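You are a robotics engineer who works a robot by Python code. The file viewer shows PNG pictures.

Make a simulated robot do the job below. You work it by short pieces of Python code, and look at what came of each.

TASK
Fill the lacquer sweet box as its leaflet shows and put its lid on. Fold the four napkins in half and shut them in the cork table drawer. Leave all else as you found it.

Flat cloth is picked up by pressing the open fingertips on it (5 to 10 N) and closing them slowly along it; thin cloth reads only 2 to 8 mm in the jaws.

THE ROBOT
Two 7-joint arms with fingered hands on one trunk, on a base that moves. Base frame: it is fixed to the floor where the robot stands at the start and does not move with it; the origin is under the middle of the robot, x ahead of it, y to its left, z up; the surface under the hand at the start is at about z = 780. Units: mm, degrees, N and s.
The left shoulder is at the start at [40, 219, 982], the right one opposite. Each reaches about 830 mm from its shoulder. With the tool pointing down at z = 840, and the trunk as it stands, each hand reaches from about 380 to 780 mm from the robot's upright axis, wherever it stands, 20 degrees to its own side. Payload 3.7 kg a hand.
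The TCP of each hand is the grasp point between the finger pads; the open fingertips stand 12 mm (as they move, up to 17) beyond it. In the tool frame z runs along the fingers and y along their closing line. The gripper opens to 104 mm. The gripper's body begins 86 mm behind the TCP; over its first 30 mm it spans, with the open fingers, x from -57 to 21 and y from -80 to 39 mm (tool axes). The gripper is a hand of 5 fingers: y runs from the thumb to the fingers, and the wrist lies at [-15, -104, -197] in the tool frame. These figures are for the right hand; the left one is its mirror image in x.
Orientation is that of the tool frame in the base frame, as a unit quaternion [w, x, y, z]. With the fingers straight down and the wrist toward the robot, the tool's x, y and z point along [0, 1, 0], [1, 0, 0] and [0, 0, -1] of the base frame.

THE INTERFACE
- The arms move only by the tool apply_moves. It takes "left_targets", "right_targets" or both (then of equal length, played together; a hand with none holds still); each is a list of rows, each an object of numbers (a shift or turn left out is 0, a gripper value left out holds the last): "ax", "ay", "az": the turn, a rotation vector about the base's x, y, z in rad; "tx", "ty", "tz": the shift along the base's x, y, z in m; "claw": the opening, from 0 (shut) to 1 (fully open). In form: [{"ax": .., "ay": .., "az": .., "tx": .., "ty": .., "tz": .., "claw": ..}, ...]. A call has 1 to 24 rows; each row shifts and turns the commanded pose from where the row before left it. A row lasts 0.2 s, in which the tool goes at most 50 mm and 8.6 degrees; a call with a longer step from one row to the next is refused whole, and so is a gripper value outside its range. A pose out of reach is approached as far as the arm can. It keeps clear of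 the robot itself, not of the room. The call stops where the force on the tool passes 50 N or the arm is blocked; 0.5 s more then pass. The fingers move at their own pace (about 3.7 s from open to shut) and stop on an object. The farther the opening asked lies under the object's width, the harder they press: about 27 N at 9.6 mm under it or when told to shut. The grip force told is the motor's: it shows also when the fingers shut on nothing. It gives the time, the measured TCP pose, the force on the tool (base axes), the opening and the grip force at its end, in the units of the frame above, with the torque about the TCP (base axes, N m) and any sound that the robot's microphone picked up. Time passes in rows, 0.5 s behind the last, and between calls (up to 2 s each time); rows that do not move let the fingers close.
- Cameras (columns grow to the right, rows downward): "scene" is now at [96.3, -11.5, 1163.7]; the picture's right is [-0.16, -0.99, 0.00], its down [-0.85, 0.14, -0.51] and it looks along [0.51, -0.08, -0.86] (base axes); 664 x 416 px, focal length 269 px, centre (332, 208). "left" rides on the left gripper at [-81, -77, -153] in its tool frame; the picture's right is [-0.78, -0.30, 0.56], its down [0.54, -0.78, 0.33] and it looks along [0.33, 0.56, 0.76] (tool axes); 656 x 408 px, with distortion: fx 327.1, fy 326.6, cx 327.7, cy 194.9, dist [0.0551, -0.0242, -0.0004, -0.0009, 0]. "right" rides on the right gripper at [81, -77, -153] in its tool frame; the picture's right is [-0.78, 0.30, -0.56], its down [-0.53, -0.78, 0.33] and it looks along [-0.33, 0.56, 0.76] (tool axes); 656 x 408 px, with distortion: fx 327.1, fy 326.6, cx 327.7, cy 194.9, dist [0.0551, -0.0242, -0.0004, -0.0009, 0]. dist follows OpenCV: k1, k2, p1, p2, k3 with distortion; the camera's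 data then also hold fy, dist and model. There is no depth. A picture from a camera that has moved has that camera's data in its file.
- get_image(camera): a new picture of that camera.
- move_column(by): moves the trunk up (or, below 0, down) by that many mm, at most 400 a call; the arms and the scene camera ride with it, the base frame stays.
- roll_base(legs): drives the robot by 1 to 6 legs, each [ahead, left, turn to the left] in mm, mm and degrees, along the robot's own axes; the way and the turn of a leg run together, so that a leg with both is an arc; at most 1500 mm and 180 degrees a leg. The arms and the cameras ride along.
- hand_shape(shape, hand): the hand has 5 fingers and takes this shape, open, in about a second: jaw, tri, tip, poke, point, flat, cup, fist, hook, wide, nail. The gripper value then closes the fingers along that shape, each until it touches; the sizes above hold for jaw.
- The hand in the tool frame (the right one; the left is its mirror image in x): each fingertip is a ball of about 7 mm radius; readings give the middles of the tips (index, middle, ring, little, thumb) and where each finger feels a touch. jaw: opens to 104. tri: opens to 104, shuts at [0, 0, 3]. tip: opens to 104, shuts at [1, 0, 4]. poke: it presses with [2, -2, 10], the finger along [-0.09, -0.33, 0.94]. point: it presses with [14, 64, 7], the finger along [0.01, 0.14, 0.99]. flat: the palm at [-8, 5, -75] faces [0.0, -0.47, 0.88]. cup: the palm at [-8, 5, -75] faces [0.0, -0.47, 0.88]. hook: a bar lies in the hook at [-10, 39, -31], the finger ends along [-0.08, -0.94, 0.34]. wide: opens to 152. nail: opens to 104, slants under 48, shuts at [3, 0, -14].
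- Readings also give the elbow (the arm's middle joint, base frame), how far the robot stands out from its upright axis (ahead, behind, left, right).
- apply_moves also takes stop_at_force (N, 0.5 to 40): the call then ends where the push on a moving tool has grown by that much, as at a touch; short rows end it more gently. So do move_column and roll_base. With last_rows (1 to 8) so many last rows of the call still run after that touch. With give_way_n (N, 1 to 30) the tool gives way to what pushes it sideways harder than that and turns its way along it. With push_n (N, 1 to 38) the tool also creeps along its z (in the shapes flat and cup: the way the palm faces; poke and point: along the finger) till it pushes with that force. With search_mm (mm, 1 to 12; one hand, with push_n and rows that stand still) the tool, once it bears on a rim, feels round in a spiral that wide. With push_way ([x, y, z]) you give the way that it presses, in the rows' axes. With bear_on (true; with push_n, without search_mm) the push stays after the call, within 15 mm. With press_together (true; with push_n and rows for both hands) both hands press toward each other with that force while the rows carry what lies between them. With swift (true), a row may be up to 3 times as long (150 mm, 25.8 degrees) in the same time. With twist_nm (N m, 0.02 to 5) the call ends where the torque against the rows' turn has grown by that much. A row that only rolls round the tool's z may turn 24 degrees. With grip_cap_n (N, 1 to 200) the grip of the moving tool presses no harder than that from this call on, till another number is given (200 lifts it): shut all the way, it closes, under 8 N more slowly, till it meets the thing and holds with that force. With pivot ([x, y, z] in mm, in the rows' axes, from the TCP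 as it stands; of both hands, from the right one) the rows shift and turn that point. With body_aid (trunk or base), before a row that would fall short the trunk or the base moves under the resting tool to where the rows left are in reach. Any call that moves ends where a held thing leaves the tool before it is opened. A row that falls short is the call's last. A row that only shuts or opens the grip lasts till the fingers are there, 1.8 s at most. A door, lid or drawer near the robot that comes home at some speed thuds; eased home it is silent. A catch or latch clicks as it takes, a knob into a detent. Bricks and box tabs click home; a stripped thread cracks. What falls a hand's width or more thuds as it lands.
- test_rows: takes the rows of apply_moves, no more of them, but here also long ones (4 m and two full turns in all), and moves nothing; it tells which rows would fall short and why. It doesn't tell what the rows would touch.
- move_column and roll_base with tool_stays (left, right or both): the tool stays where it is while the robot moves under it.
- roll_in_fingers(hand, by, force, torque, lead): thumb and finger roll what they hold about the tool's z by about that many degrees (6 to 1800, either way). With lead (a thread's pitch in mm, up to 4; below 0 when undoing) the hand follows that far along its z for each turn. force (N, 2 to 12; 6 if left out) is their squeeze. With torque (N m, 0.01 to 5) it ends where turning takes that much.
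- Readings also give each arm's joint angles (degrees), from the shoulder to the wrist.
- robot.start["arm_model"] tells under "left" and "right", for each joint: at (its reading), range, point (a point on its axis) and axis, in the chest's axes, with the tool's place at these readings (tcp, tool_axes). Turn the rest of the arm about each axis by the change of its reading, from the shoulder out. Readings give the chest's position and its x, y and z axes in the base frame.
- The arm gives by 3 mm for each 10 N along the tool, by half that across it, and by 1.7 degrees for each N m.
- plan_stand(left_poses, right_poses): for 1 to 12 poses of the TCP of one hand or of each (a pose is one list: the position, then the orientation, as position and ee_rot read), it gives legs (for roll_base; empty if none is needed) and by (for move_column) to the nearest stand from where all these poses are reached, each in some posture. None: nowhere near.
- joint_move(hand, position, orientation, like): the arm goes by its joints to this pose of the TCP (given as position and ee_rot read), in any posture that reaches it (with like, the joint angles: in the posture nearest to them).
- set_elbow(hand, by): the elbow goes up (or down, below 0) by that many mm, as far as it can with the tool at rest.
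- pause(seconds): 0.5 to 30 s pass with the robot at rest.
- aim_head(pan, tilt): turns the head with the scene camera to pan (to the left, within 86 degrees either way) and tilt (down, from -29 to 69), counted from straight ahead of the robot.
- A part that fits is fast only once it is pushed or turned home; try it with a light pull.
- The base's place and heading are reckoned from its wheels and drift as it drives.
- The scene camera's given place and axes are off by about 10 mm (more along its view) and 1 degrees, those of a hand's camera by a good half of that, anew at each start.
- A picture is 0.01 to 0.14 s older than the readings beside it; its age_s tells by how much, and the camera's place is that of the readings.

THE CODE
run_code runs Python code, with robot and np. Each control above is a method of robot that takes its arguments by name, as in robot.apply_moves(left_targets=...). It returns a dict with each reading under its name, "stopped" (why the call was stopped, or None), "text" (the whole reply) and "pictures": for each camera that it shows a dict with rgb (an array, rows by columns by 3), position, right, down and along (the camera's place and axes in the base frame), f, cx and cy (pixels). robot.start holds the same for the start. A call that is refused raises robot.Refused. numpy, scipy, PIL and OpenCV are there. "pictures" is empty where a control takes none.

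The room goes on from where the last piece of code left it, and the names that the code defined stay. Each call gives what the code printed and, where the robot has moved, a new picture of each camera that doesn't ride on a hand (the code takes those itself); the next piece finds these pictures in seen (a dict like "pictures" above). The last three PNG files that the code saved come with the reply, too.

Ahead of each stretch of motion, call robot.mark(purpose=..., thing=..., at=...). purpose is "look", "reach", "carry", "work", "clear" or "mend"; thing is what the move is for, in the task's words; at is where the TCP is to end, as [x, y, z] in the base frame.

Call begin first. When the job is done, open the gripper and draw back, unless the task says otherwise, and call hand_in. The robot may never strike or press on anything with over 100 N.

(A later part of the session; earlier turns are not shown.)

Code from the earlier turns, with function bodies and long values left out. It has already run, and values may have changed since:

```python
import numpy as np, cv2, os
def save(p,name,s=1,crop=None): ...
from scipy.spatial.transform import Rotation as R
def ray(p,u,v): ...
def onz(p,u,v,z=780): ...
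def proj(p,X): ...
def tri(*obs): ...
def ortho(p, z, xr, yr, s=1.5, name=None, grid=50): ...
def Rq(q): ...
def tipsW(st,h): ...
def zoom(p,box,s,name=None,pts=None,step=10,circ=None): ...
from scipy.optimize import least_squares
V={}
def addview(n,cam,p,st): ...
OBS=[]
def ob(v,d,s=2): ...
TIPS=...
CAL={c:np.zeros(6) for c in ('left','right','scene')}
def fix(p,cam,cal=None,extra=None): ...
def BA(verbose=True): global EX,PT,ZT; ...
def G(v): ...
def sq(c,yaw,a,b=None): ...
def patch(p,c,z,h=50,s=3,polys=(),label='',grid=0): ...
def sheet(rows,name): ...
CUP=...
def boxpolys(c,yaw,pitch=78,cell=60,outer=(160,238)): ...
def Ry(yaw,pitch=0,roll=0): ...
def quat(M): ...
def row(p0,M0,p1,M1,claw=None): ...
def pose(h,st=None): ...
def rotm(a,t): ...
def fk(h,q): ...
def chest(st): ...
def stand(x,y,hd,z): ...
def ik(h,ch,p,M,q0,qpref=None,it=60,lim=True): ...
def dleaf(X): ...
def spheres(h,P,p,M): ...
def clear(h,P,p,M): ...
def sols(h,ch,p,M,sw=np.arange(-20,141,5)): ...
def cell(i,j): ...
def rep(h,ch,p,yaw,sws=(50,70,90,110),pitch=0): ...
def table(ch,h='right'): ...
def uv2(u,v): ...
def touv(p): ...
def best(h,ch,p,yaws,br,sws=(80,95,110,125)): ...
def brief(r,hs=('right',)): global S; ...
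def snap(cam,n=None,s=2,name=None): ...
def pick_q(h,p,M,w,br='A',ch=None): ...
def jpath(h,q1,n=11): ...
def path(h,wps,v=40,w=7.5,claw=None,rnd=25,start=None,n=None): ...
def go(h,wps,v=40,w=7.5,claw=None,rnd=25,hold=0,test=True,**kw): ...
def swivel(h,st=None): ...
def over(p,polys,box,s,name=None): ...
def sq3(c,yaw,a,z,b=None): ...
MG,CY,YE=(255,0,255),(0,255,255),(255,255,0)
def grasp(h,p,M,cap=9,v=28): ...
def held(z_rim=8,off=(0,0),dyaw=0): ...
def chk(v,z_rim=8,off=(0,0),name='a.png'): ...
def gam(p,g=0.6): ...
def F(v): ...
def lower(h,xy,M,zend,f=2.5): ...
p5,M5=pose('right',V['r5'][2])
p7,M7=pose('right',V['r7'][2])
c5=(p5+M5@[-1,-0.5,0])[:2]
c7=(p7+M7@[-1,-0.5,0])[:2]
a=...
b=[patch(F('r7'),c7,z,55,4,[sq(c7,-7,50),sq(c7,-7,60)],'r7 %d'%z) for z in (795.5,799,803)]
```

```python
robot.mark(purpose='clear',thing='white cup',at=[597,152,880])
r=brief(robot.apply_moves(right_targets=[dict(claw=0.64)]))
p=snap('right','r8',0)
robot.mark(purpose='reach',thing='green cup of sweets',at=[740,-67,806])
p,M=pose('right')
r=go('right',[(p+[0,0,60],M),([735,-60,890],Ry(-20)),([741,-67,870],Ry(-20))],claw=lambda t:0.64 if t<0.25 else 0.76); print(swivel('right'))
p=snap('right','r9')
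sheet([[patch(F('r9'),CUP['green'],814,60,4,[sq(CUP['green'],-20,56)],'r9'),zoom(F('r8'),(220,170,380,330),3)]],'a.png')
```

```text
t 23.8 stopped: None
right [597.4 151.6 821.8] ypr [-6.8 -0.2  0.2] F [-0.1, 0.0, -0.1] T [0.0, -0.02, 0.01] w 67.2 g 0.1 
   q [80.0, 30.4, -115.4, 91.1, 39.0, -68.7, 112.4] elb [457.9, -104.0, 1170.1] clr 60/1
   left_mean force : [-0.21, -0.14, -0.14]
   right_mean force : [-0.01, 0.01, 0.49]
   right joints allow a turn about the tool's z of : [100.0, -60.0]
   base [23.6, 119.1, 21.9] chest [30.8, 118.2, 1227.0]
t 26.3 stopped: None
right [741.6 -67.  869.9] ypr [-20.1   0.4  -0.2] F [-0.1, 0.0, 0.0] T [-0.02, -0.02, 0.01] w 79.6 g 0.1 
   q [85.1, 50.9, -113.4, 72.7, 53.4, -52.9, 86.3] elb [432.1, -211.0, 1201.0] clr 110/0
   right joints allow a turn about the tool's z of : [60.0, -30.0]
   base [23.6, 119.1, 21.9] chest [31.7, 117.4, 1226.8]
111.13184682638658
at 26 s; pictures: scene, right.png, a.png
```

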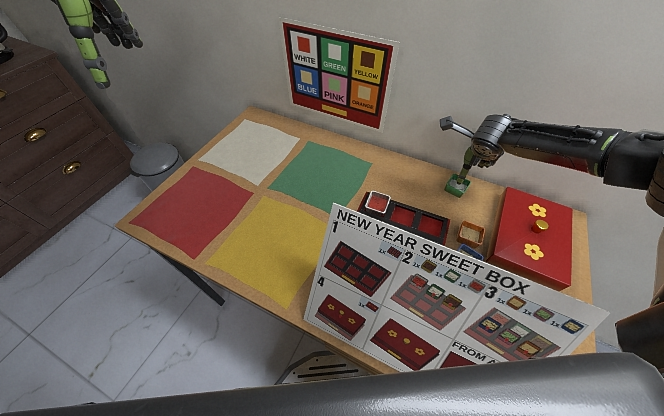

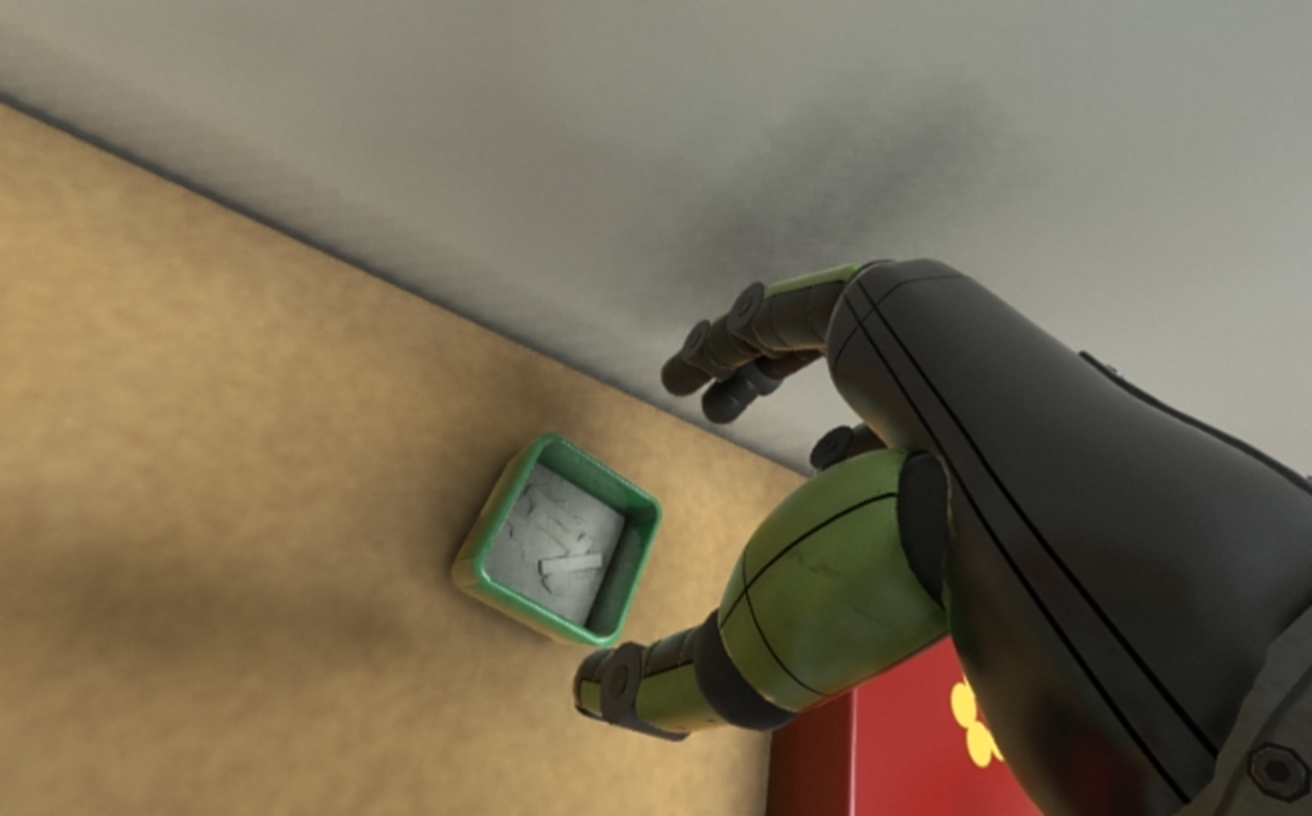

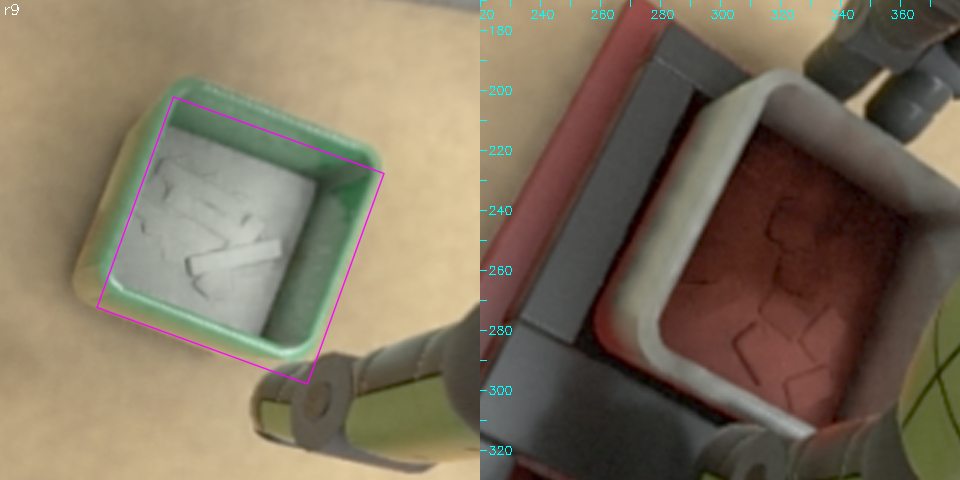

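```python
ps3=snap('scene','s3',0)
sheet([[zoom(F('r7'),(220,160,410,340),3.6),zoom(F('r8'),(220,160,410,340),3.6)]],'a.png')
zoom(F('s3'),(350,175,460,250),10,'b.png')
print(V['r7'][2]['right_position'],V['r8'][2]['right_position'])
```

```text
[597.4, 152.2, 822.6] [597.4, 151.6, 821.8]
at 26 s; pictures: a.png, b.png
```

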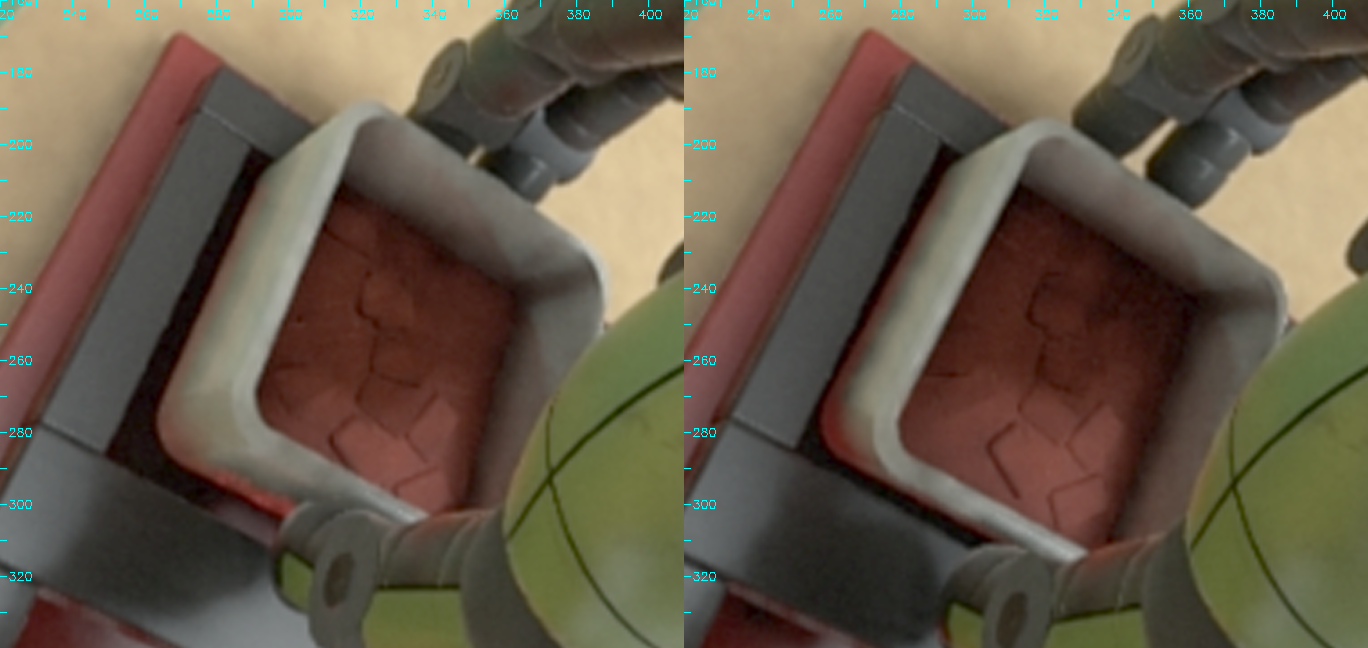

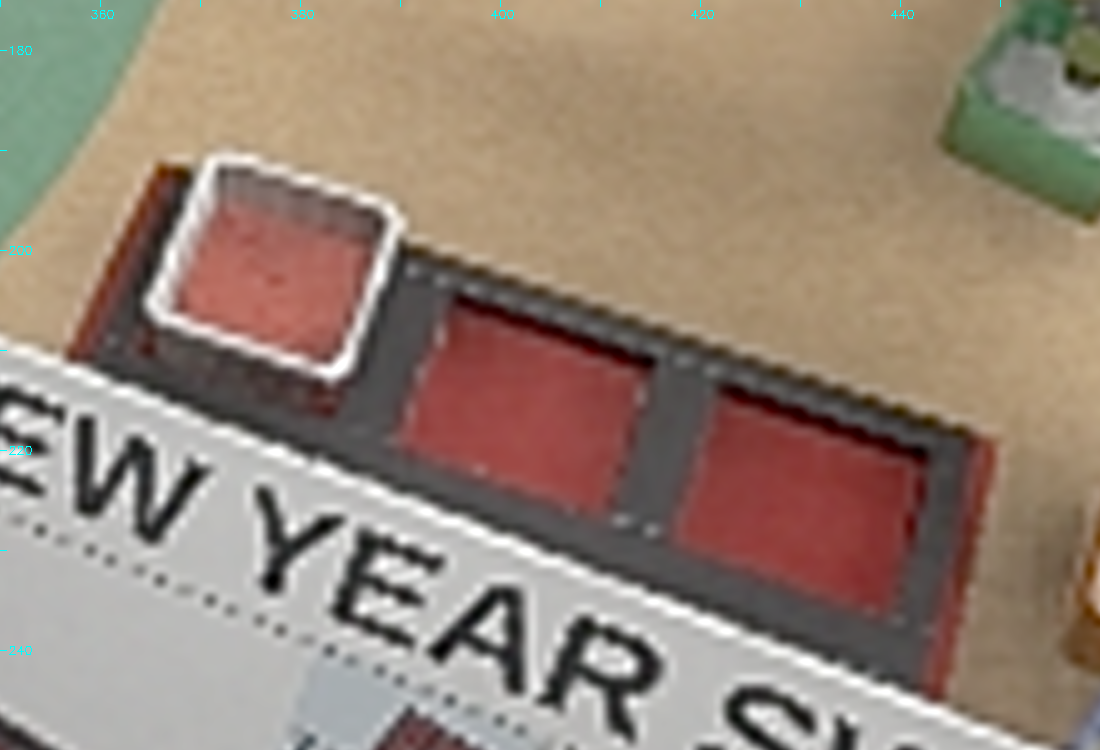

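```python
def rsq(a,r,n=5):
    P=[]
    for k,(i,j) in enumerate(((1,1),(-1,1),(-1,-1),(1,-1))):
        for t in np.linspace(0,np.pi/2,n): P.append([i*(a/2-r)+r*np.cos(t+k*np.pi/2),j*(a/2-r)+r*np.sin(t+k*np.pi/2)])
    return np.array(P)
def cupmodel(c,yaw,top=56,foot=50,h=35,r=6,tilt=(0,0)):
    Rm=R.from_euler('ZYX',[yaw,*tilt],degrees=True).as_matrix()
    f=lambda a,z,rr:np.c_[rsq(a,rr),np.full(20,z)]@Rm.T+np.array(c)
    return [(f(top,0,r),MG),(f(top-5,0,r-2.5),MG),(f(foot,-h,r),CY)]
rows=[]
for v,c,yaw,box in (('r4',[752.8,104.2,814],17,(215,210,345,335)),('r9',[743,-67,814],-20,(215,205,345,330))):
    rows.append([zoom(F(v),box,5.2,step=0),over(F(v),cupmodel(c,yaw),box,5.2)])
sheet(rows,'a.png')
```

```text
at 26 s; pictures: a.png
```

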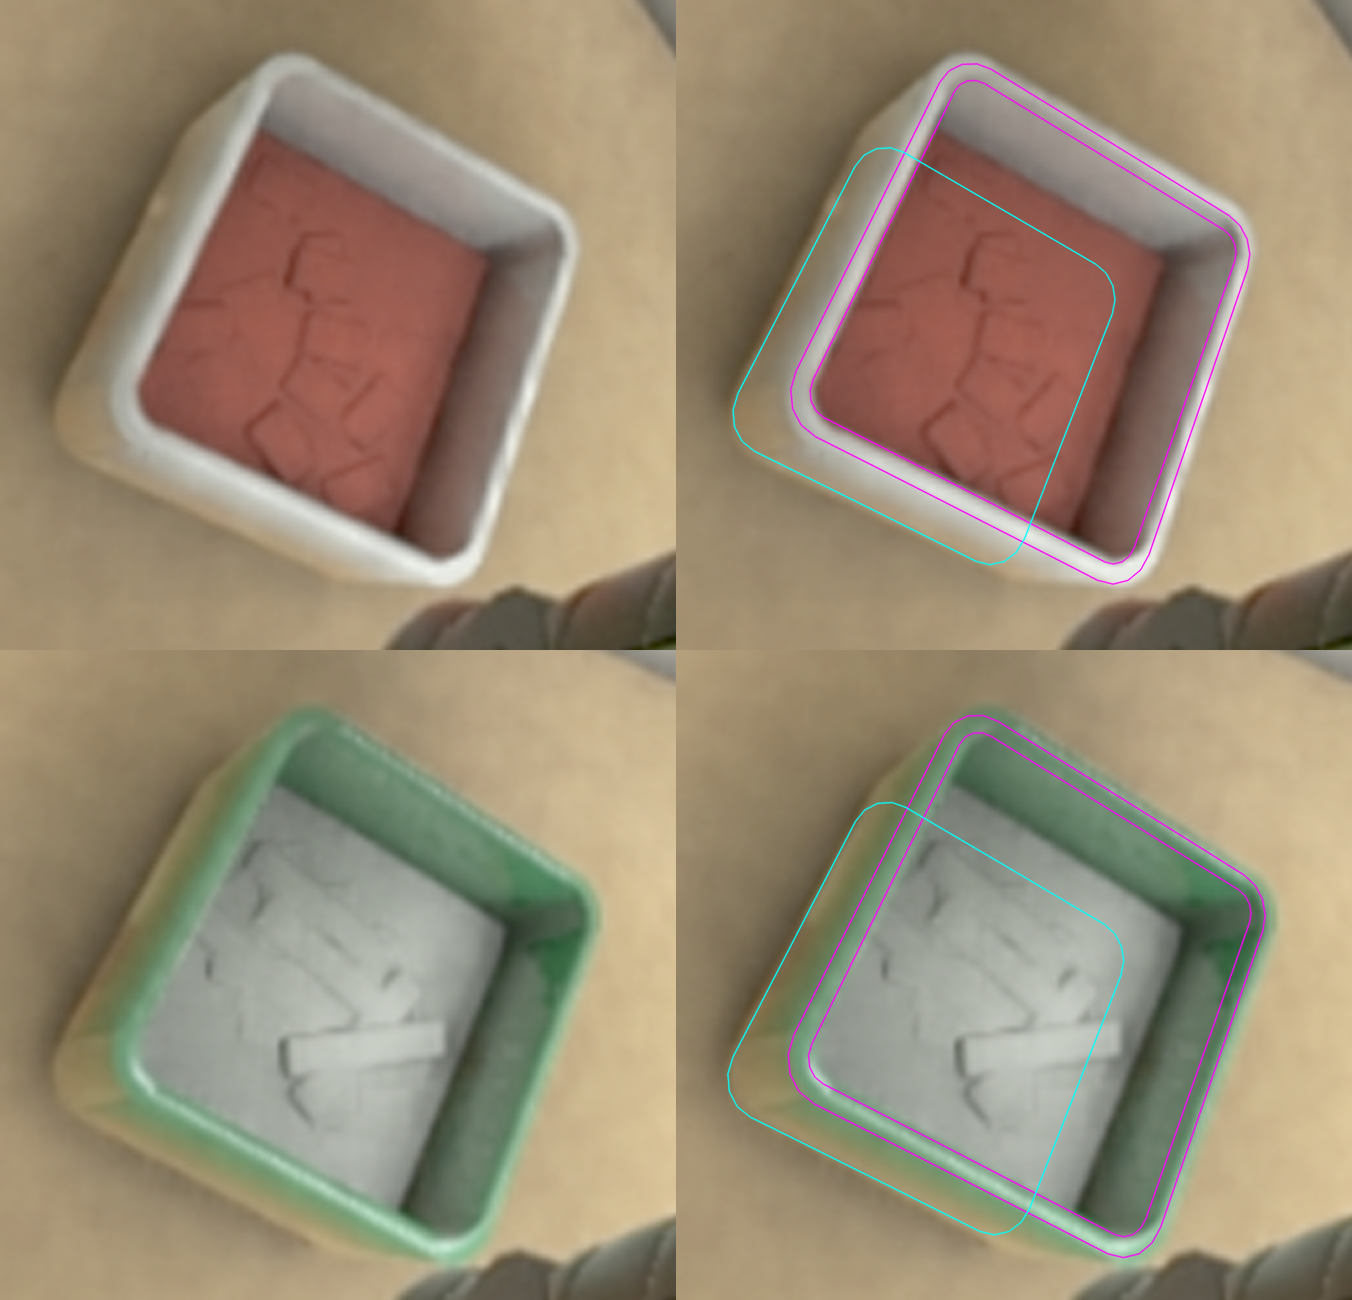

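```python
def crops(items,name,h=9,s=14,per=5):
    ims=[]
    for v,n,u,w in items:
        x0,y0=int(round(u))-h,int(round(w))-h
        im=zoom(gam(V[v][1]),(x0,y0,x0+2*h,y0+2*h),s,step=0,pts=[(u,w)]); cv2.putText(im,v+' '+n,(2,12),0,0.45,(255,255,0),1); ims.append(im)
    sheet([ims[i:i+per] for i in range(0,len(ims),per)],name)
it=[o for o in OBS if o[0] in('r3','r4','r5','r6','r7')]
crops(it[:20],'a.png'); crops(it[20:],'b.png')
g=lambda v,n:[(F(v),o[2],o[3]) for o in OBS if o[0]==v and o[1]==n][0]
print(tri(g('r4','T_gFR'),g('r5','T_gFR')),tri(g('r4','T_gFR'),g('r5','T_gFR'),g('r6','T_gFR'),g('r7','T_gFR')))
for v in ('r2','r3','r4','r5','r6','r7'): print(v,[ (n,onz(*g(v,n),779)[:2]) for n in ('T_gFR','T_gNR','T_yFR') if any(o[0]==v and o[1]==n for o in OBS)])
```

```text
(array([781. , 200.4, 785.1]), [0.5, 0.5]) (array([782. , 200.4, 782.8]), [0.9, 0.7, 1.3, 0.4])
r2 [('T_gFR', array([782.8, 200.3])), ('T_gNR', array([534.4, 249.3])), ('T_yFR', array([503. , 246.7]))]
r3 [('T_gFR', array([783. , 203.3]))]
r4 [('T_gFR', array([784.1, 201.8]))]
r5 [('T_gFR', array([785.7, 201.2]))]
r6 [('T_gFR', array([785.8, 198.4])), ('T_gNR', array([533.8, 247.5])), ('T_yFR', array([503.8, 246. ]))]
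r7 [('T_gFR', array([786.8, 199.9])), ('T_gNR', array([533.1, 248.6]))]
at 26 s; pictures: a.png, b.png
```

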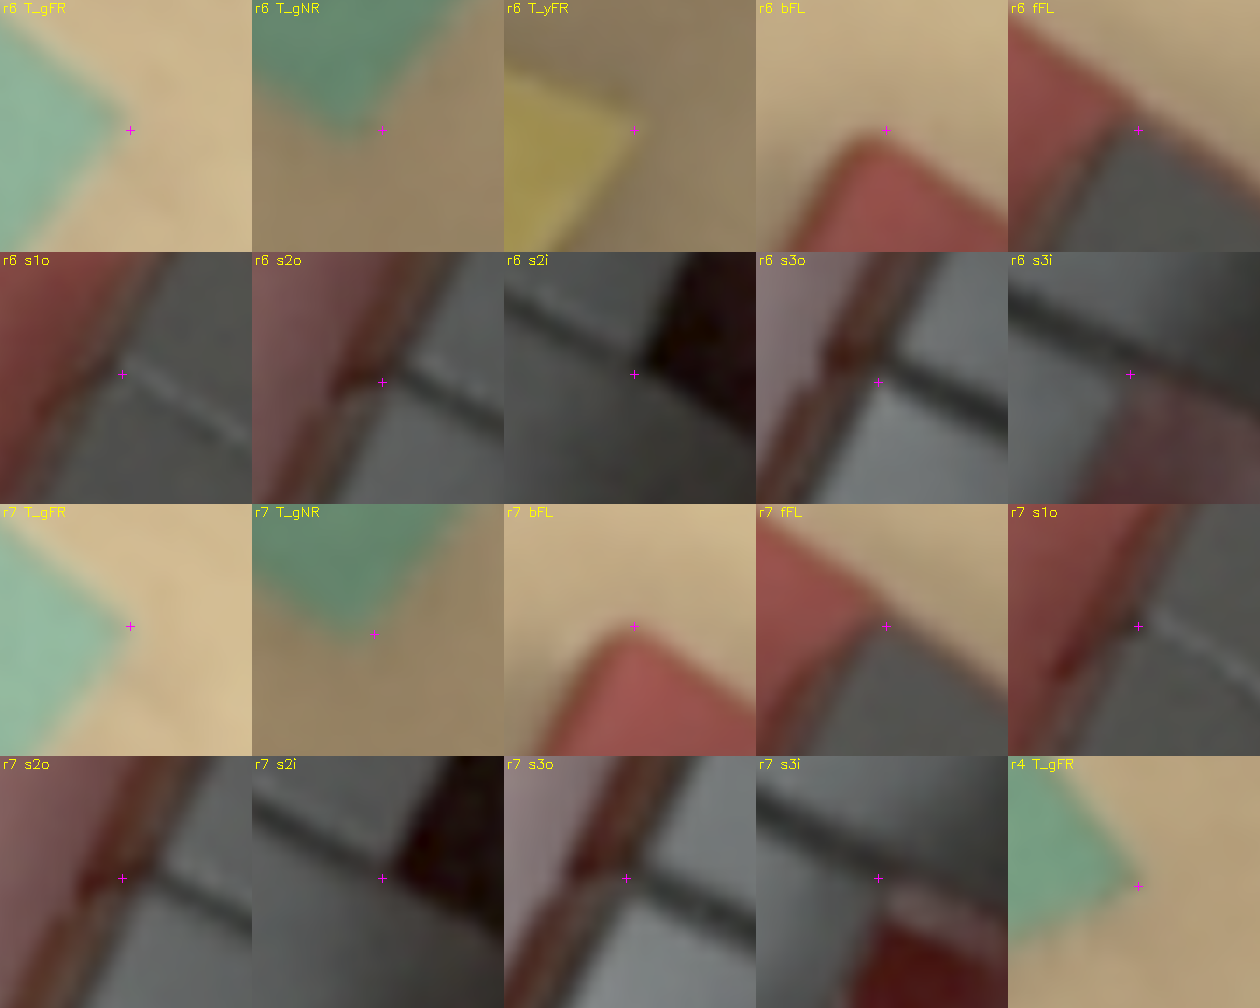

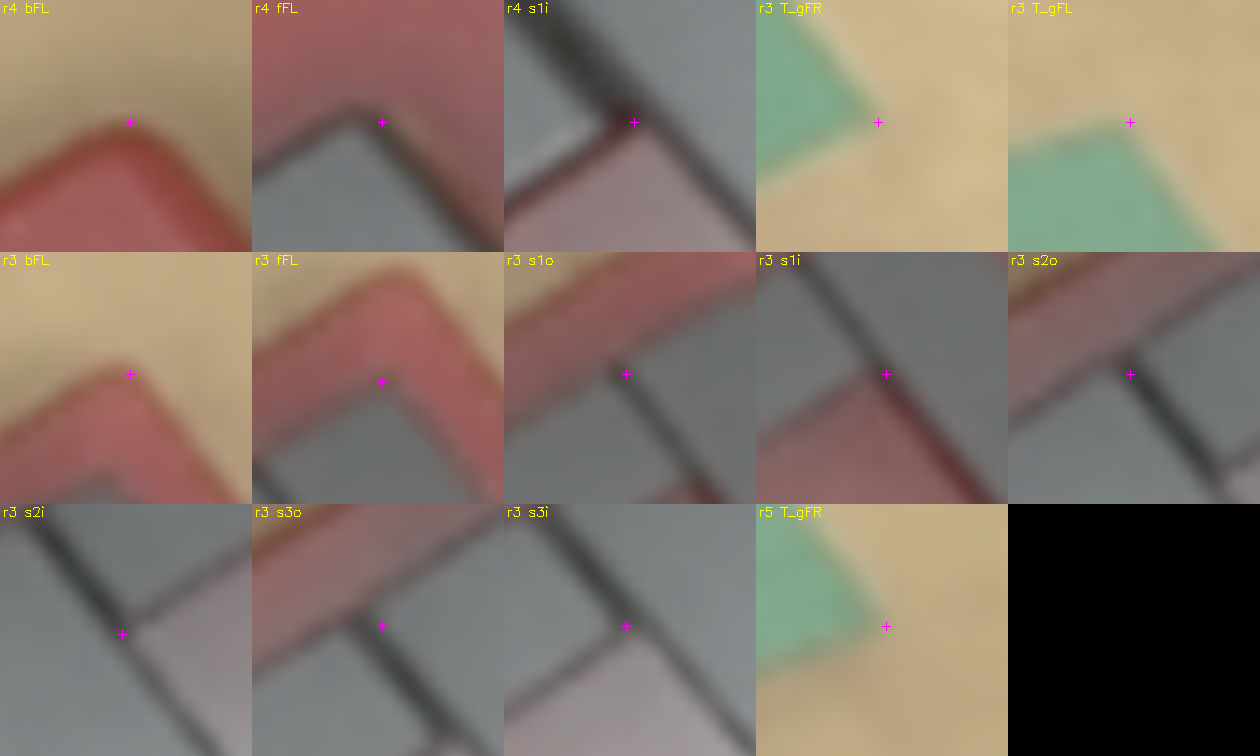

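```python
corr={'r6':dict(T_gFR=(-.1,-1),T_gNR=(-2.4,1.2),T_yFR=(1.2,-.5),bFL=(-1,-.3),fFL=(-.8,-1.2),s1o=(0,-1.3),s2o=(.3,-1.8),s2i=(.7,-.3),s3o=(.3,-1.5),s3i=(0,-1.2)),
'r7':dict(T_gFR=(.3,0),T_gNR=(-1.8,1),bFL=(-.2,-.5),fFL=(-.3,-1),s1o=(.3,-1),s2o=(1.5,-.7),s2i=(.8,-.3),s3o=(.8,-.3)),
'r4':dict(T_gFR=(.3,-.5),bFL=(0,-.8),fFL=(-1.6,-1.3),s1i=(0,-1)),
'r3':dict(T_gFL=(-.3,-.7),bFL=(-.3,-1.3),fFL=(0,-.3),s1o=(-1,-.7),s1i=(-.6,-.7),s2o=(-.3,-1.3),s2i=(.3,-.3),s3o=(-2,-.8),s3i=(.3,0))}
OBS[:]=[(v,n,u+corr.get(v,{}).get(n,(0,0))[0],w+corr.get(v,{}).get(n,(0,0))[1]) for v,n,u,w in OBS]
it=[o for o in OBS if o[0] in('r2','r1','r0')]
crops(it[:20],'a.png'); crops(it[20:],'b.png')
```

```text
at 26 s; pictures: a.png, b.png
```

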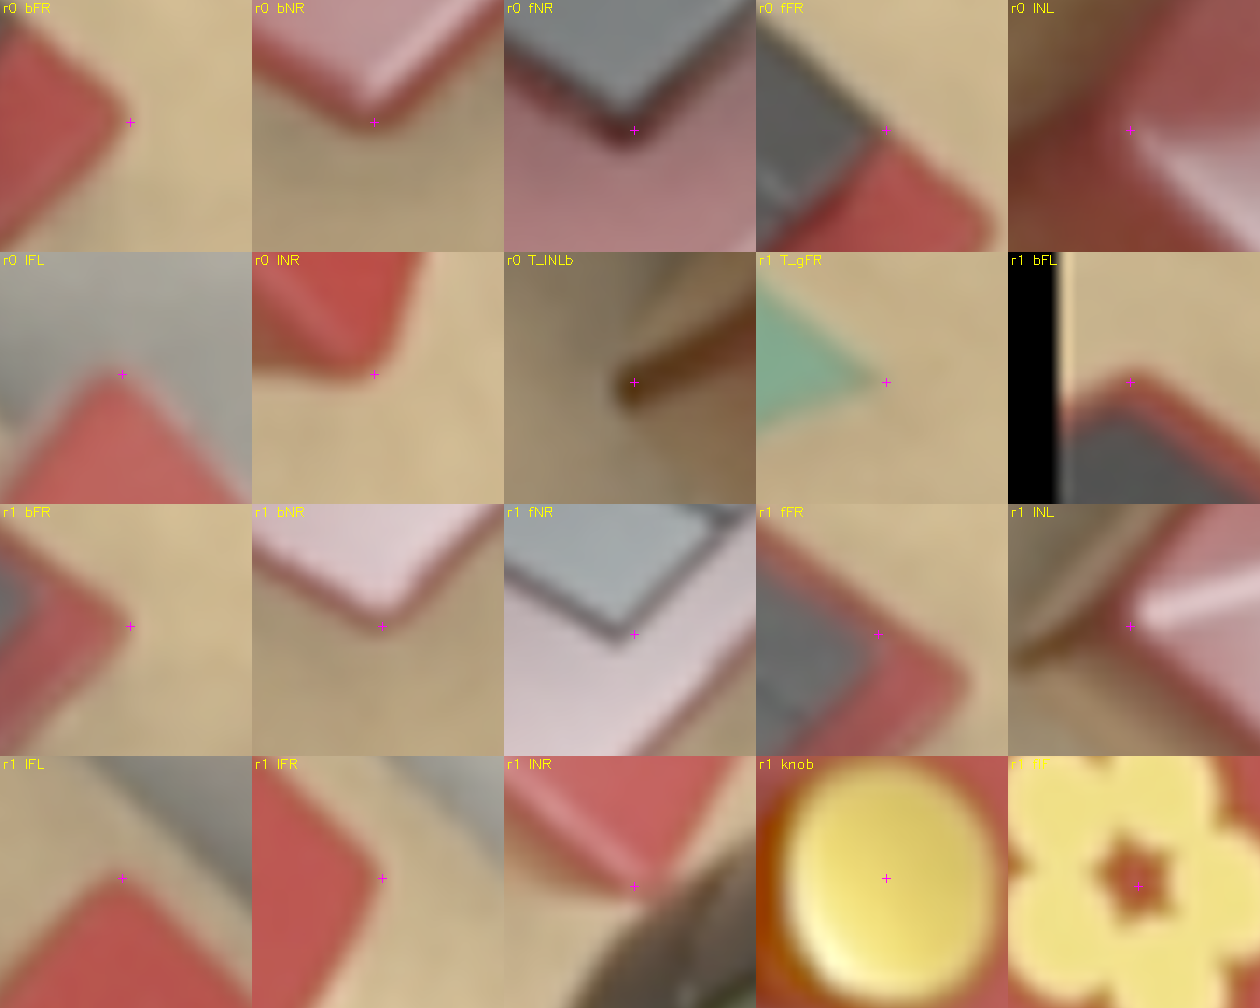

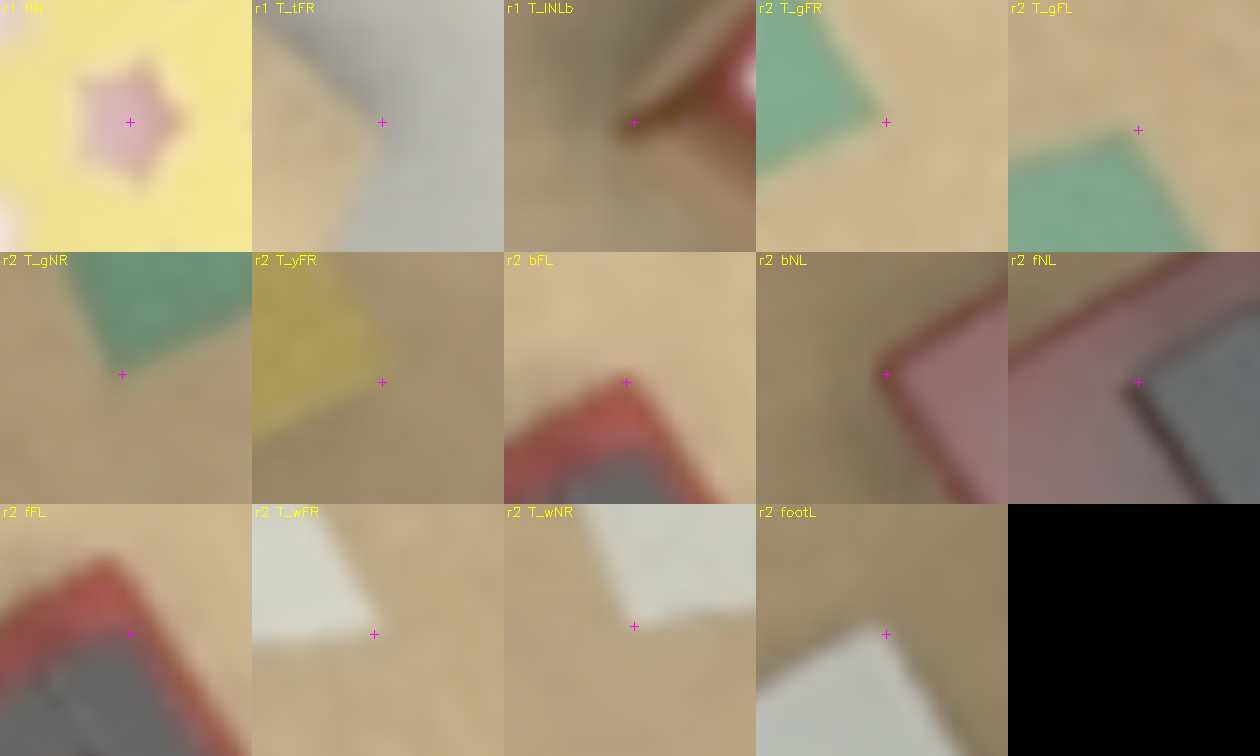

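```python
corr={'r0':dict(fNR=(-.7,-.7),lFL=(-.7,-1),bFR=(0,-.5)),'r1':dict(bFL=(.4,-1.2),fNR=(-1.2,0),fFR=(0,1),lFL=(0,-.5),lNR=(1.5,.5),flF=(-.3,-.6),bFR=(.4,0)),
'r2':dict(T_gFR=(0,-.4),T_gFL=(-.5,-.5),T_gNR=(-.4,.5),T_yFR=(1,-.8),bFL=(0,-1),bNL=(-.7,0),fNL=(-.8,.3),fFL=(-.7,-.3),T_wFR=(.8,.3),T_wNR=(-.4,.3),footL=(-.4,-1))}
OBS[:]=[(v,n,u+corr.get(v,{}).get(n,(0,0))[0],w+corr.get(v,{}).get(n,(0,0))[1]) for v,n,u,w in OBS]
GROUPS=[['fFL','fFR','fNL','fNR','s1i','s1o','s2i','s2o','s3i','s3o'],['bFL','bFR','bNL','bNR'],['lFL','lFR','lNL','lNR','flF','flN']]
def BA(verbose=True,sig=2.2):
    global PT,EX,ZT
    names=sorted({o[1] for o in OBS}); vs=[v for v in V if any(o[0]==v for o in OBS)]; cams=['left','right','scene']
    P0=[]
    for n in names:
        oo=[(fix(V[v][1],V[v][0]),u,w) for v,m,u,w in OBS if m==n]
        P0.append(PT[n] if n in PT else onz(*oo[0],782) if (n.startswith('T_') or len(oo)<2) else tri(*oo)[0])
    x0=np.concatenate([np.concatenate([CAL[c] for c in cams]),np.zeros(6*len(vs)),[780],np.ravel(P0)])
    byv={v:np.array([(names.index(m),u,w) for vv,m,u,w in OBS if vv==v]) for v in vs}
    gi=[[names.index(n) for n in g if n in names] for g in GROUPS]
    def unpack(x):
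        k=18+6*len(vs); return {c:x[6*i:6*i+6] for i,c in enumerate(cams)},{v:x[18+6*i:24+6*i] for i,v in enumerate(vs)},x[k],x[k+1:].reshape(-1,3)
    def res(x,det=False):
        cal,ex,zt,P=unpack(x); out=[];D=[]
        for v in vs:
            cam,p,st=V[v]; q=fix(p,cam,cal[cam],ex[v]); a=byv[v]
            e=proj(q,P[a[:,0].astype(int)])-a[:,1:]; out.append(e.ravel()/(0.4 if cam=='right' else 0.7))
            if det: D+= [(v,names[int(i)],np.round(ee,1)) for i,ee in zip(a[:,0],e) if np.abs(ee).max()>1.0]
            out.append(ex[v]/(np.array([sig]*3+[.25]*3) if cam!='scene' else np.array([1.5]*3+[.15]*3)))
        for a,b in (('r6','r7'),('r4','r5'),('r0','r1'),('l0','l1'),('r1','r2')): out.append((ex[a]-ex[b])/np.array([1.,1.,.7,.2,.2,.2]))
        for v,h,i,u,w in TIPS:
            cam,p,st=V[v]; q=fix(p,cam,cal[cam],None if cam!='scene' else ex[v])
            e=proj(q,tipsW(st,h)[i])[0]-[u,w]; out.append(e/((1.0 if i<4 else 3) if cam!='scene' else 2.5))
        for c in cams: out.append(cal[c]/(np.array([4,4,5,.6,.6,.6]) if c!='scene' else np.array([8,8,14,1,1,1])))
        out.append([(zt-781)/6])
        for g in gi: out.append((P[g,2]-P[g,2].mean())/0.2)
        out.append([(P[i,2]-zt)/0.7 if n.startswith('T_') else (P[i,2]-800)/300 for i,n in enumerate(names)])
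        return D if det else np.concatenate(out)
    s=least_squares(res,x0,loss='soft_l1',f_scale=2,x_scale='jac')
    cal,EX,ZT,P=unpack(s.x); CAL.update(cal); PT=dict(zip(names,P))
    if verbose:
        print('cost',s.cost,'zt',ZT); 
        for c in cams: print(c,np.round(CAL[c],2).tolist())
        for v in vs: print(v,np.round(EX[v],2).tolist())
        for d in res(s.x,True): print(d)
        for n in names: print(n,PT[n])
BA()
```

```text
cost 69.39518663363691 zt 780.1246881063192
left [-6.36, 4.56, -2.4, -0.14, 0.02, -0.72]
right [-2.23, -0.73, 0.67, -0.21, -0.01, -0.6]
scene [3.6, 2.06, -13.4, 1.1, -0.17, -0.46]
l0 [1.3, -1.16, 2.76, -0.05, -0.19, 0.06]
r0 [-0.11, 2.06, 0.29, 0.15, -0.04, 0.13]
s0 [1.12, -0.54, -0.13, -0.05, -0.03, 0.06]
l1 [0.45, -1.03, 3.03, 0.03, -0.06, 0.09]
r1 [-0.21, 1.59, 0.52, 0.13, -0.05, 0.18]
s1 [-1.37, 0.35, 0.13, 0.05, 0.02, -0.05]
r2 [-0.23, 0.81, 0.45, -0.04, -0.01, 0.04]
l2 [0.66, -1.05, -0.13, -0.14, -0.1, -0.23]
r3 [0.85, 0.4, -1.92, -0.21, 0.06, -0.17]
r4 [-1.46, -0.35, -1.0, -0.07, 0.06, -0.06]
r5 [-1.87, 0.04, -1.12, -0.02, 0.12, 0.0]
r6 [-0.95, 0.19, -1.64, 0.1, 0.06, 0.02]
r7 [-0.58, -0.27, -2.18, 0.03, 0.05, 0.03]
('l0', 'T_gNR', array([1.3, 0.4]))
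('l0', 'T_yFR', array([-0.3, -1.2]))
('l0', 'bFL', array([-1. , -0.5]))
('l1', 'T_gNR', array([1.1, 0.3]))
('l1', 'T_yFR', array([-1.1, -1.4]))
('l1', 'bFL', array([-1. , -1.7]))
('l1', 'bNL', array([0.2, 1.3]))
('s1', 'lFR', array([0.2, 1.3]))
('s1', 'T_tFR', array([-1. , -0.1]))
T_gFL [826.3 447.6 780.2]
T_gFR [781.2 200.6 780. ]
T_gNR [531.3 248.7 780.7]
T_lNLb [ 517.  -155.3  780.1]
T_rFL [591.9 768.7 780.1]
T_rFR [547.3 523.7 779.9]
T_tFR [ 762.5 -439.8  780.1]
T_tNR [ 130.9 -333.9  780.1]
T_wFR [826.4 478.2 780. ]
T_wNL [622.4 769.4 780.1]
T_wNR [576.6 525.6 780.2]
T_yFL [546.4 491.8 780.3]
T_yFR [502.4 246.1 779.9]
T_yNR [254.8 290.6 780.1]
bFL [649.2 195.3 787.3]
bFR [618.4 -57.2 787.3]
bNL [453.1 217.3 787.3]
bNR [422.3 -33.4 787.3]
fFL [640.4 188.4 797.9]
fFR [611.8 -48.4 797.9]
fNL [481.8 207.  797.9]
fNR [452.6 -29.5 797.9]
flF [ 687.8 -273.9  826. ]
flN [ 549.9 -246.5  826. ]
footL [435.  216.7 795.9]
knob [ 620.2 -260.8  849.3]
lFL [ 754.9 -202.   826. ]
lFR [ 721.2 -365.4  826. ]
lNL [ 514.8 -155.3  826. ]
lNR [ 481.3 -317.   826. ]
leafBL [242.9 244.  785.9]
leafBR [ 173.  -164.5  795.7]
leafTL [ 392.5  224.1 1043.8]
s1i [628.1 179.  797.9]
s1o [630.2 189.7 797.9]
s2i [569.8 185.5 797.9]
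s2o [571.2 196.9 797.8]
s3i [550.6 188.7 797.9]
s3o [552.  198.7 797.9]
at 26 s; pictures: none, as the robot has not moved
```

```python
BX=[546.6,79.4]; BY=-6.9
CELL=dict(white=cell(1,1),green=cell(1,0),yellow=cell(1,-1),blue=cell(-1,1),pink=cell(-1,0),orange=cell(-1,-1))
from scipy.ndimage import map_coordinates,gaussian_filter
from scipy.optimize import minimize
def fitcup(v,c,yaw,free_z=True,skip=(),top=56,inner=50.6,lo=-20,hi=20):
    p=F(v); im=gaussian_filter(np.asarray(p['rgb']).astype(float),(0.6,0.6,0)); cam=np.array(p['position'])
    def samp(X):
        uv=proj(p,X); return np.stack([map_coordinates(im[...,k],[uv[:,1],uv[:,0]],order=1,mode='nearest') for k in range(3)],1)
    t=np.linspace(lo,hi,21)
    def score(x):
        C=np.array([x[0],x[1],x[2] if free_z else c[2]]); s=0
        for k in range(4):
            if k in skip: continue
            a=np.radians(x[3]+90*k); n=np.array([np.cos(a),np.sin(a),0]); e=np.array([-n[1],n[0],0])
            d=(inner if (cam-C)@n>28 else top)/2
            X=C+d*n+t[:,None]*e; s+=np.sqrt(np.linalg.norm(samp(X+.5*n)-samp(X-.5*n),axis=1)+1).mean()
        return -s
    bs=None
    for dx in (-3,0,3):
        for dy in (-3,0,3):
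            x0=np.array([c[0]+dx,c[1]+dy,c[2],yaw]); r_=minimize(score,x0,method='Nelder-Mead',options=dict(initial_simplex=np.vstack([x0,x0+np.diag([1.5,1.5,2,2])]),xatol=.05,fatol=.002))
            if bs is None or r_.fun<bs.fun: bs=r_
    x=bs.x.copy()
    if not free_z: x[2]=c[2]
    return x
def showcup(v,x,s=5,h=65):
    uv=proj(F(v),x[:3]-np.array([0,0,10]))[0]; box=(int(uv[0])-h,int(uv[1])-h,int(uv[0])+h,int(uv[1])+h)
    return over(F(v),cupmodel(x[:3],x[3],foot=55,h=31),box,s)
x4=fitcup('r4',[752,105,816],17); x9=fitcup('r9',[743,-66,816],-20); print(x4,x9)
sheet([[showcup('r4',x4),showcup('r9',x9)]],'a.png')
```

```text
[749.9 105.6 820.9  18.4] [740.2 -62.4 820.6 -21.5]
at 26 s; pictures: a.png
```

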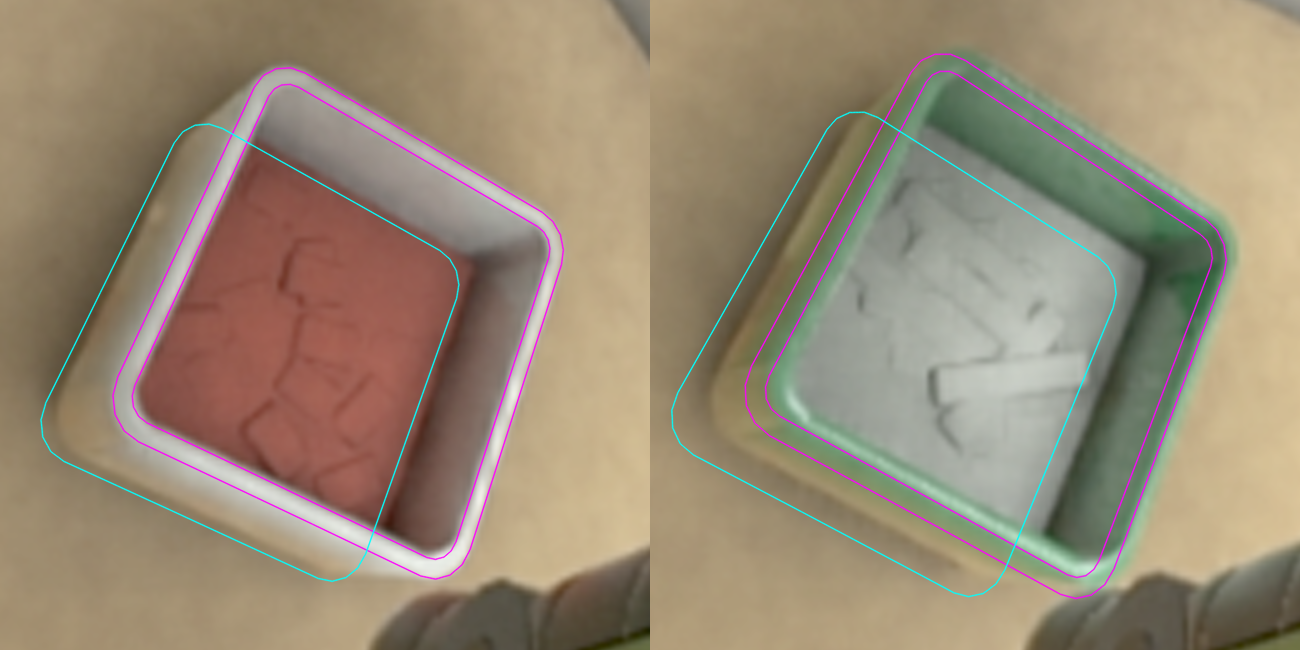

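```python
def edges(v,c,yaw,z,spec,rng=4):
    """measure edge offsets (mm) from centre c along side normals in plane z; returns profile plots"""
    p=F(v); im=np.asarray(p['rgb']).astype(float); out={}
    for k,(lo,hi) in spec.items():
        a=np.radians(yaw+90*k); n=np.array([np.cos(a),np.sin(a),0]); e=np.array([-n[1],n[0],0])
        ds=np.arange(18,38,.2); X=np.array([c[0],c[1],z])+ds[:,None,None]*n+np.linspace(lo,hi,25)[None,:,None]*e
        uv=proj(p,X.reshape(-1,3)); I=np.stack([map_coordinates(im[...,j],[uv[:,1],uv[:,0]],order=3,mode='nearest') for j in range(3)],1).reshape(len(ds),-1,3).mean(1)
        g_=np.linalg.norm(np.gradient(I,axis=0),axis=1); pk=[i for i in range(1,len(ds)-1) if g_[i]>g_[i-1] and g_[i]>=g_[i+1] and g_[i]>0.25*g_.max()]
        out['far left near right'.split()[k]]=[(round(float(ds[i]),1),round(float(g_[i]),1)) for i in pk]
    return out
for z in (816,822):
    print('z',z)
    for v,spec in (('r3',{k:(-18,18) for k in range(4)}),('r4',{k:(-18,18) for k in range(4)}),('r5',{0:(-18,18),1:(-18,18),2:(-20,-5),3:(12,20)})):
        print(v,edges(v,[751,105.5],18.4,z,spec))
```

```text
z 816
r3 {'far': [(26.0, 7.1), (28.8, 11.1)], 'left': [(25.8, 16.8), (28.8, 14.7), (34.0, 6.9)], 'near': [(25.8, 18.9), (29.2, 7.1)], 'right': [(26.0, 14.4), (29.0, 11.2)]}
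r4 {'far': [(27.2, 6.7), (29.6, 12.3)], 'left': [(24.4, 29.5), (27.0, 10.1), (33.0, 9.6)], 'near': [(25.0, 31.8)], 'right': [(27.6, 17.7), (30.0, 15.6)]}
r5 {'far': [(30.0, 14.7)], 'left': [(24.4, 37.1), (35.8, 11.4)], 'near': [(24.4, 23.2), (34.2, 12.1)], 'right': [(29.4, 10.8), (30.8, 5.7), (32.0, 4.6)]}
z 822
r3 {'far': [(23.4, 7.4), (26.2, 11.3)], 'left': [(27.2, 16.5), (30.2, 15.0), (35.2, 6.2)], 'near': [(27.8, 19.6), (31.0, 7.3)], 'right': [(24.0, 14.5), (26.8, 11.4)]}
r4 {'far': [(24.2, 7.3), (26.6, 12.8)], 'left': [(26.0, 30.4), (28.6, 10.4), (34.4, 9.4)], 'near': [(26.4, 33.0), (28.8, 8.3)], 'right': [(24.6, 18.5), (26.8, 15.9)]}
r5 {'far': [(25.6, 13.2)], 'left': [(27.0, 37.9)], 'near': [(26.6, 23.3), (35.8, 6.4)], 'right': [(23.4, 6.7), (24.8, 15.3), (26.0, 4.3), (29.6, 5.1)]}
at 26 s; pictures: none, as the robot has not moved
```

```python
def rimfit(v,c,yaw,z,spec=None,win=2.0,show=True,W=28.25,Wi=25.75):
    """fit x,y,yaw of a rim in plane z: outer edge on sides facing away from camera, inner edge on sides facing it"""
    p=F(v); im=np.asarray(p['rgb']).astype(float); cam=np.array(p['position']); x=np.array([c[0],c[1],yaw],float)
    spec=spec or {k:(-20,20) for k in range(4)}
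    for itn in range(4):
        A=[];b=[];info=[]
        for k,(lo,hi) in spec.items():
            a=np.radians(x[2]+90*k); n=np.array([np.cos(a),np.sin(a),0]); e=np.array([-n[1],n[0],0]); C=np.array([x[0],x[1],z])
            d0=Wi if (cam-C)@n>28 else W; rr=[]
            for t in np.arange(lo+2,hi-1.9,4):
                ds=np.arange(-win,win+.01,.1); X=C+(d0+ds)[:,None,None]*n+np.linspace(t-2,t+2,7)[None,:,None]*e
                uv=proj(p,X.reshape(-1,3)); I=np.stack([map_coordinates(im[...,j],[uv[:,1],uv[:,0]],order=3,mode='nearest') for j in range(3)],1).reshape(len(ds),-1,3).mean(1)
                g_=np.linalg.norm(np.gradient(I,axis=0),axis=1); i=g_.argmax()
                if 0<i<len(ds)-1: A.append([n[0],n[1],-t*np.pi/180]); b.append(ds[i]); rr.append(ds[i])
            info.append((k,len(rr),round(float(np.median(rr)),1) if rr else None))
        A=np.array(A);b=np.array(b); s=least_squares(lambda d:A@d-b,np.zeros(3),loss='soft_l1',f_scale=.3).x; x+=s
    if show: print(v,np.round(x,2).tolist(),info)
    return x
def showrim(v,x,z,s=5,h=45):
    Rm=R.from_euler('z',x[2],degrees=True).as_matrix()[:2,:2]
    return patch(F(v),x,z,h,s,[rsq(56.5,6)@Rm.T+x[:2],rsq(51.5,3.5)@Rm.T+x[:2]],v)
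x4=rimfit('r4',[751,105],18,818.4); x9=rimfit('r9',[742.5,-65.5],-21,818.4)
sheet([[showrim('r4',x4,818.4),showrim('r9',x9,818.4)]],'a.png')
```

```text
r4 [751.38, 104.91, 18.37] [(0, 10, 0.0), (1, 10, -0.1), (2, 10, 0.0), (3, 8, -0.1)]
r9 [740.97, -63.73, -21.05] [(0, 10, -0.2), (1, 9, 0.0), (2, 9, -1.1), (3, 10, -0.0)]
at 26 s; pictures: a.png
```

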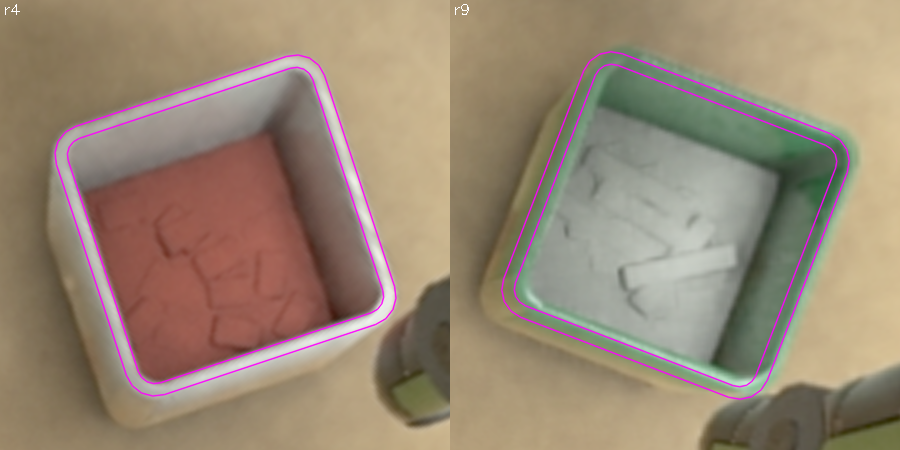

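```python
_F=F
def FC(v):
    p=_F(v); q=dict(p); im=np.asarray(p['rgb']).astype(float)+5; q['rgb']=300*im/im.sum(2,keepdims=True); return q
def rimfitc(*a,**k):
    global F
    F=FC
    try: return rimfit(*a,**k)
    finally: F=_F
x9=rimfitc('r9',[742,-65.8],-21,818.4)
sheet([[showrim('r9',x9,818.4)]],'a.png')
```

```text
r9 [742.1, -65.96, -20.92] [(0, 10, -0.2), (1, 8, 0.1), (2, 10, -0.2), (3, 8, 0.1)]
at 26 s; pictures: a.png
```

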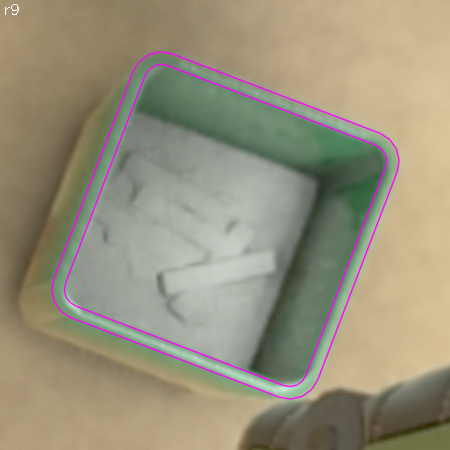

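```python
r=grasp('right',[742.4,-66.1,807],Ry(-21),cap=11)
assert r['right_width']>45 and r['right_finger_force']>5
snap('right','r10',0)
robot.mark(purpose='carry',thing='green cup into the back middle cell',at=[*CELL['green'],813])
p,M=pose('right')
r=go('right',[(p+[0,0,55],M),([*CELL['green'],865],Ry(-7)),([*CELL['green']+[.5,.3],830],Ry(-7))],v=32); print(swivel('right'))
snap('right','r11')
p,M=pose('right')
xc=rimfitc('r11',p[:2],-7,p[2]+11.4,{0:(-20,20),1:(-20,20),2:(-22,-4),3:(10,22)})
sheet([[showrim('r11',xc,p[2]+11.4,7.4),patch(F('r11'),CELL['green']+[-20,20],800,83.3,4,boxpolys(BX,BY,cell=59),'r11')]],'a.png')
```

```text
t 29.0 stopped: None
right [742.5 -66.  806.8] ypr [-20.9  -0.1   0.2] F [-0.2, 0.3, 0.0] T [-0.02, -0.03, 0.0] w 50.6 g 11.2 
   q [77.1, 45.6, -114.4, 64.1, 50.0, -46.3, 91.8] elb [437.0, -185.9, 1168.2] clr 87/0
   left_mean force : [-0.12, 0.03, -0.12]
   right_mean force : [-0.12, 0.24, -0.02]
   right_touch : [[9.0, 28.1, 4.7], [-7.6, 26.9, 4.7], None, None, [0.6, -28.8, 3.0]]
   right joints allow a turn about the tool's z of : [50.0, -30.0]
   base [23.6, 119.1, 21.9] chest [31.2, 117.3, 1227.9]
[[9.3, 31.5, 4.0], [-8.0, 31.2, 3.8], [-25.2, -7.8, -60.7], [-36.3, -8.3, -67.0], [0.4, -34.7, 3.2]]
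t 31.6 stopped: None
right [584.9  75.4 830. ] ypr [-7.4  0.   0. ] F [0.0, 0.0, -0.6] T [0.0, 0.02, 0.0] w 50.4 g 11.0 
   q [81.0, 43.8, -116.8, 103.0, 34.1, -68.7, 112.4] elb [443.3, -176.0, 1180.9] clr 60/1
   right_touch : [[8.7, 28.8, 3.3], [-9.1, 27.2, 3.9], None, None, [0.1, -28.8, 2.1]]
   right joints allow a turn about the tool's z of : [110.0, -60.0]
   base [23.6, 119.1, 21.9] chest [31.4, 117.8, 1227.0]
108.03816565281934
r11 [582.27, 74.77, -11.85] [(0, 10, -0.3), (1, 10, -0.4), (2, 4, 0.2), (3, 1, -1.8)]
at 32 s; pictures: scene, right.png, a.png
```

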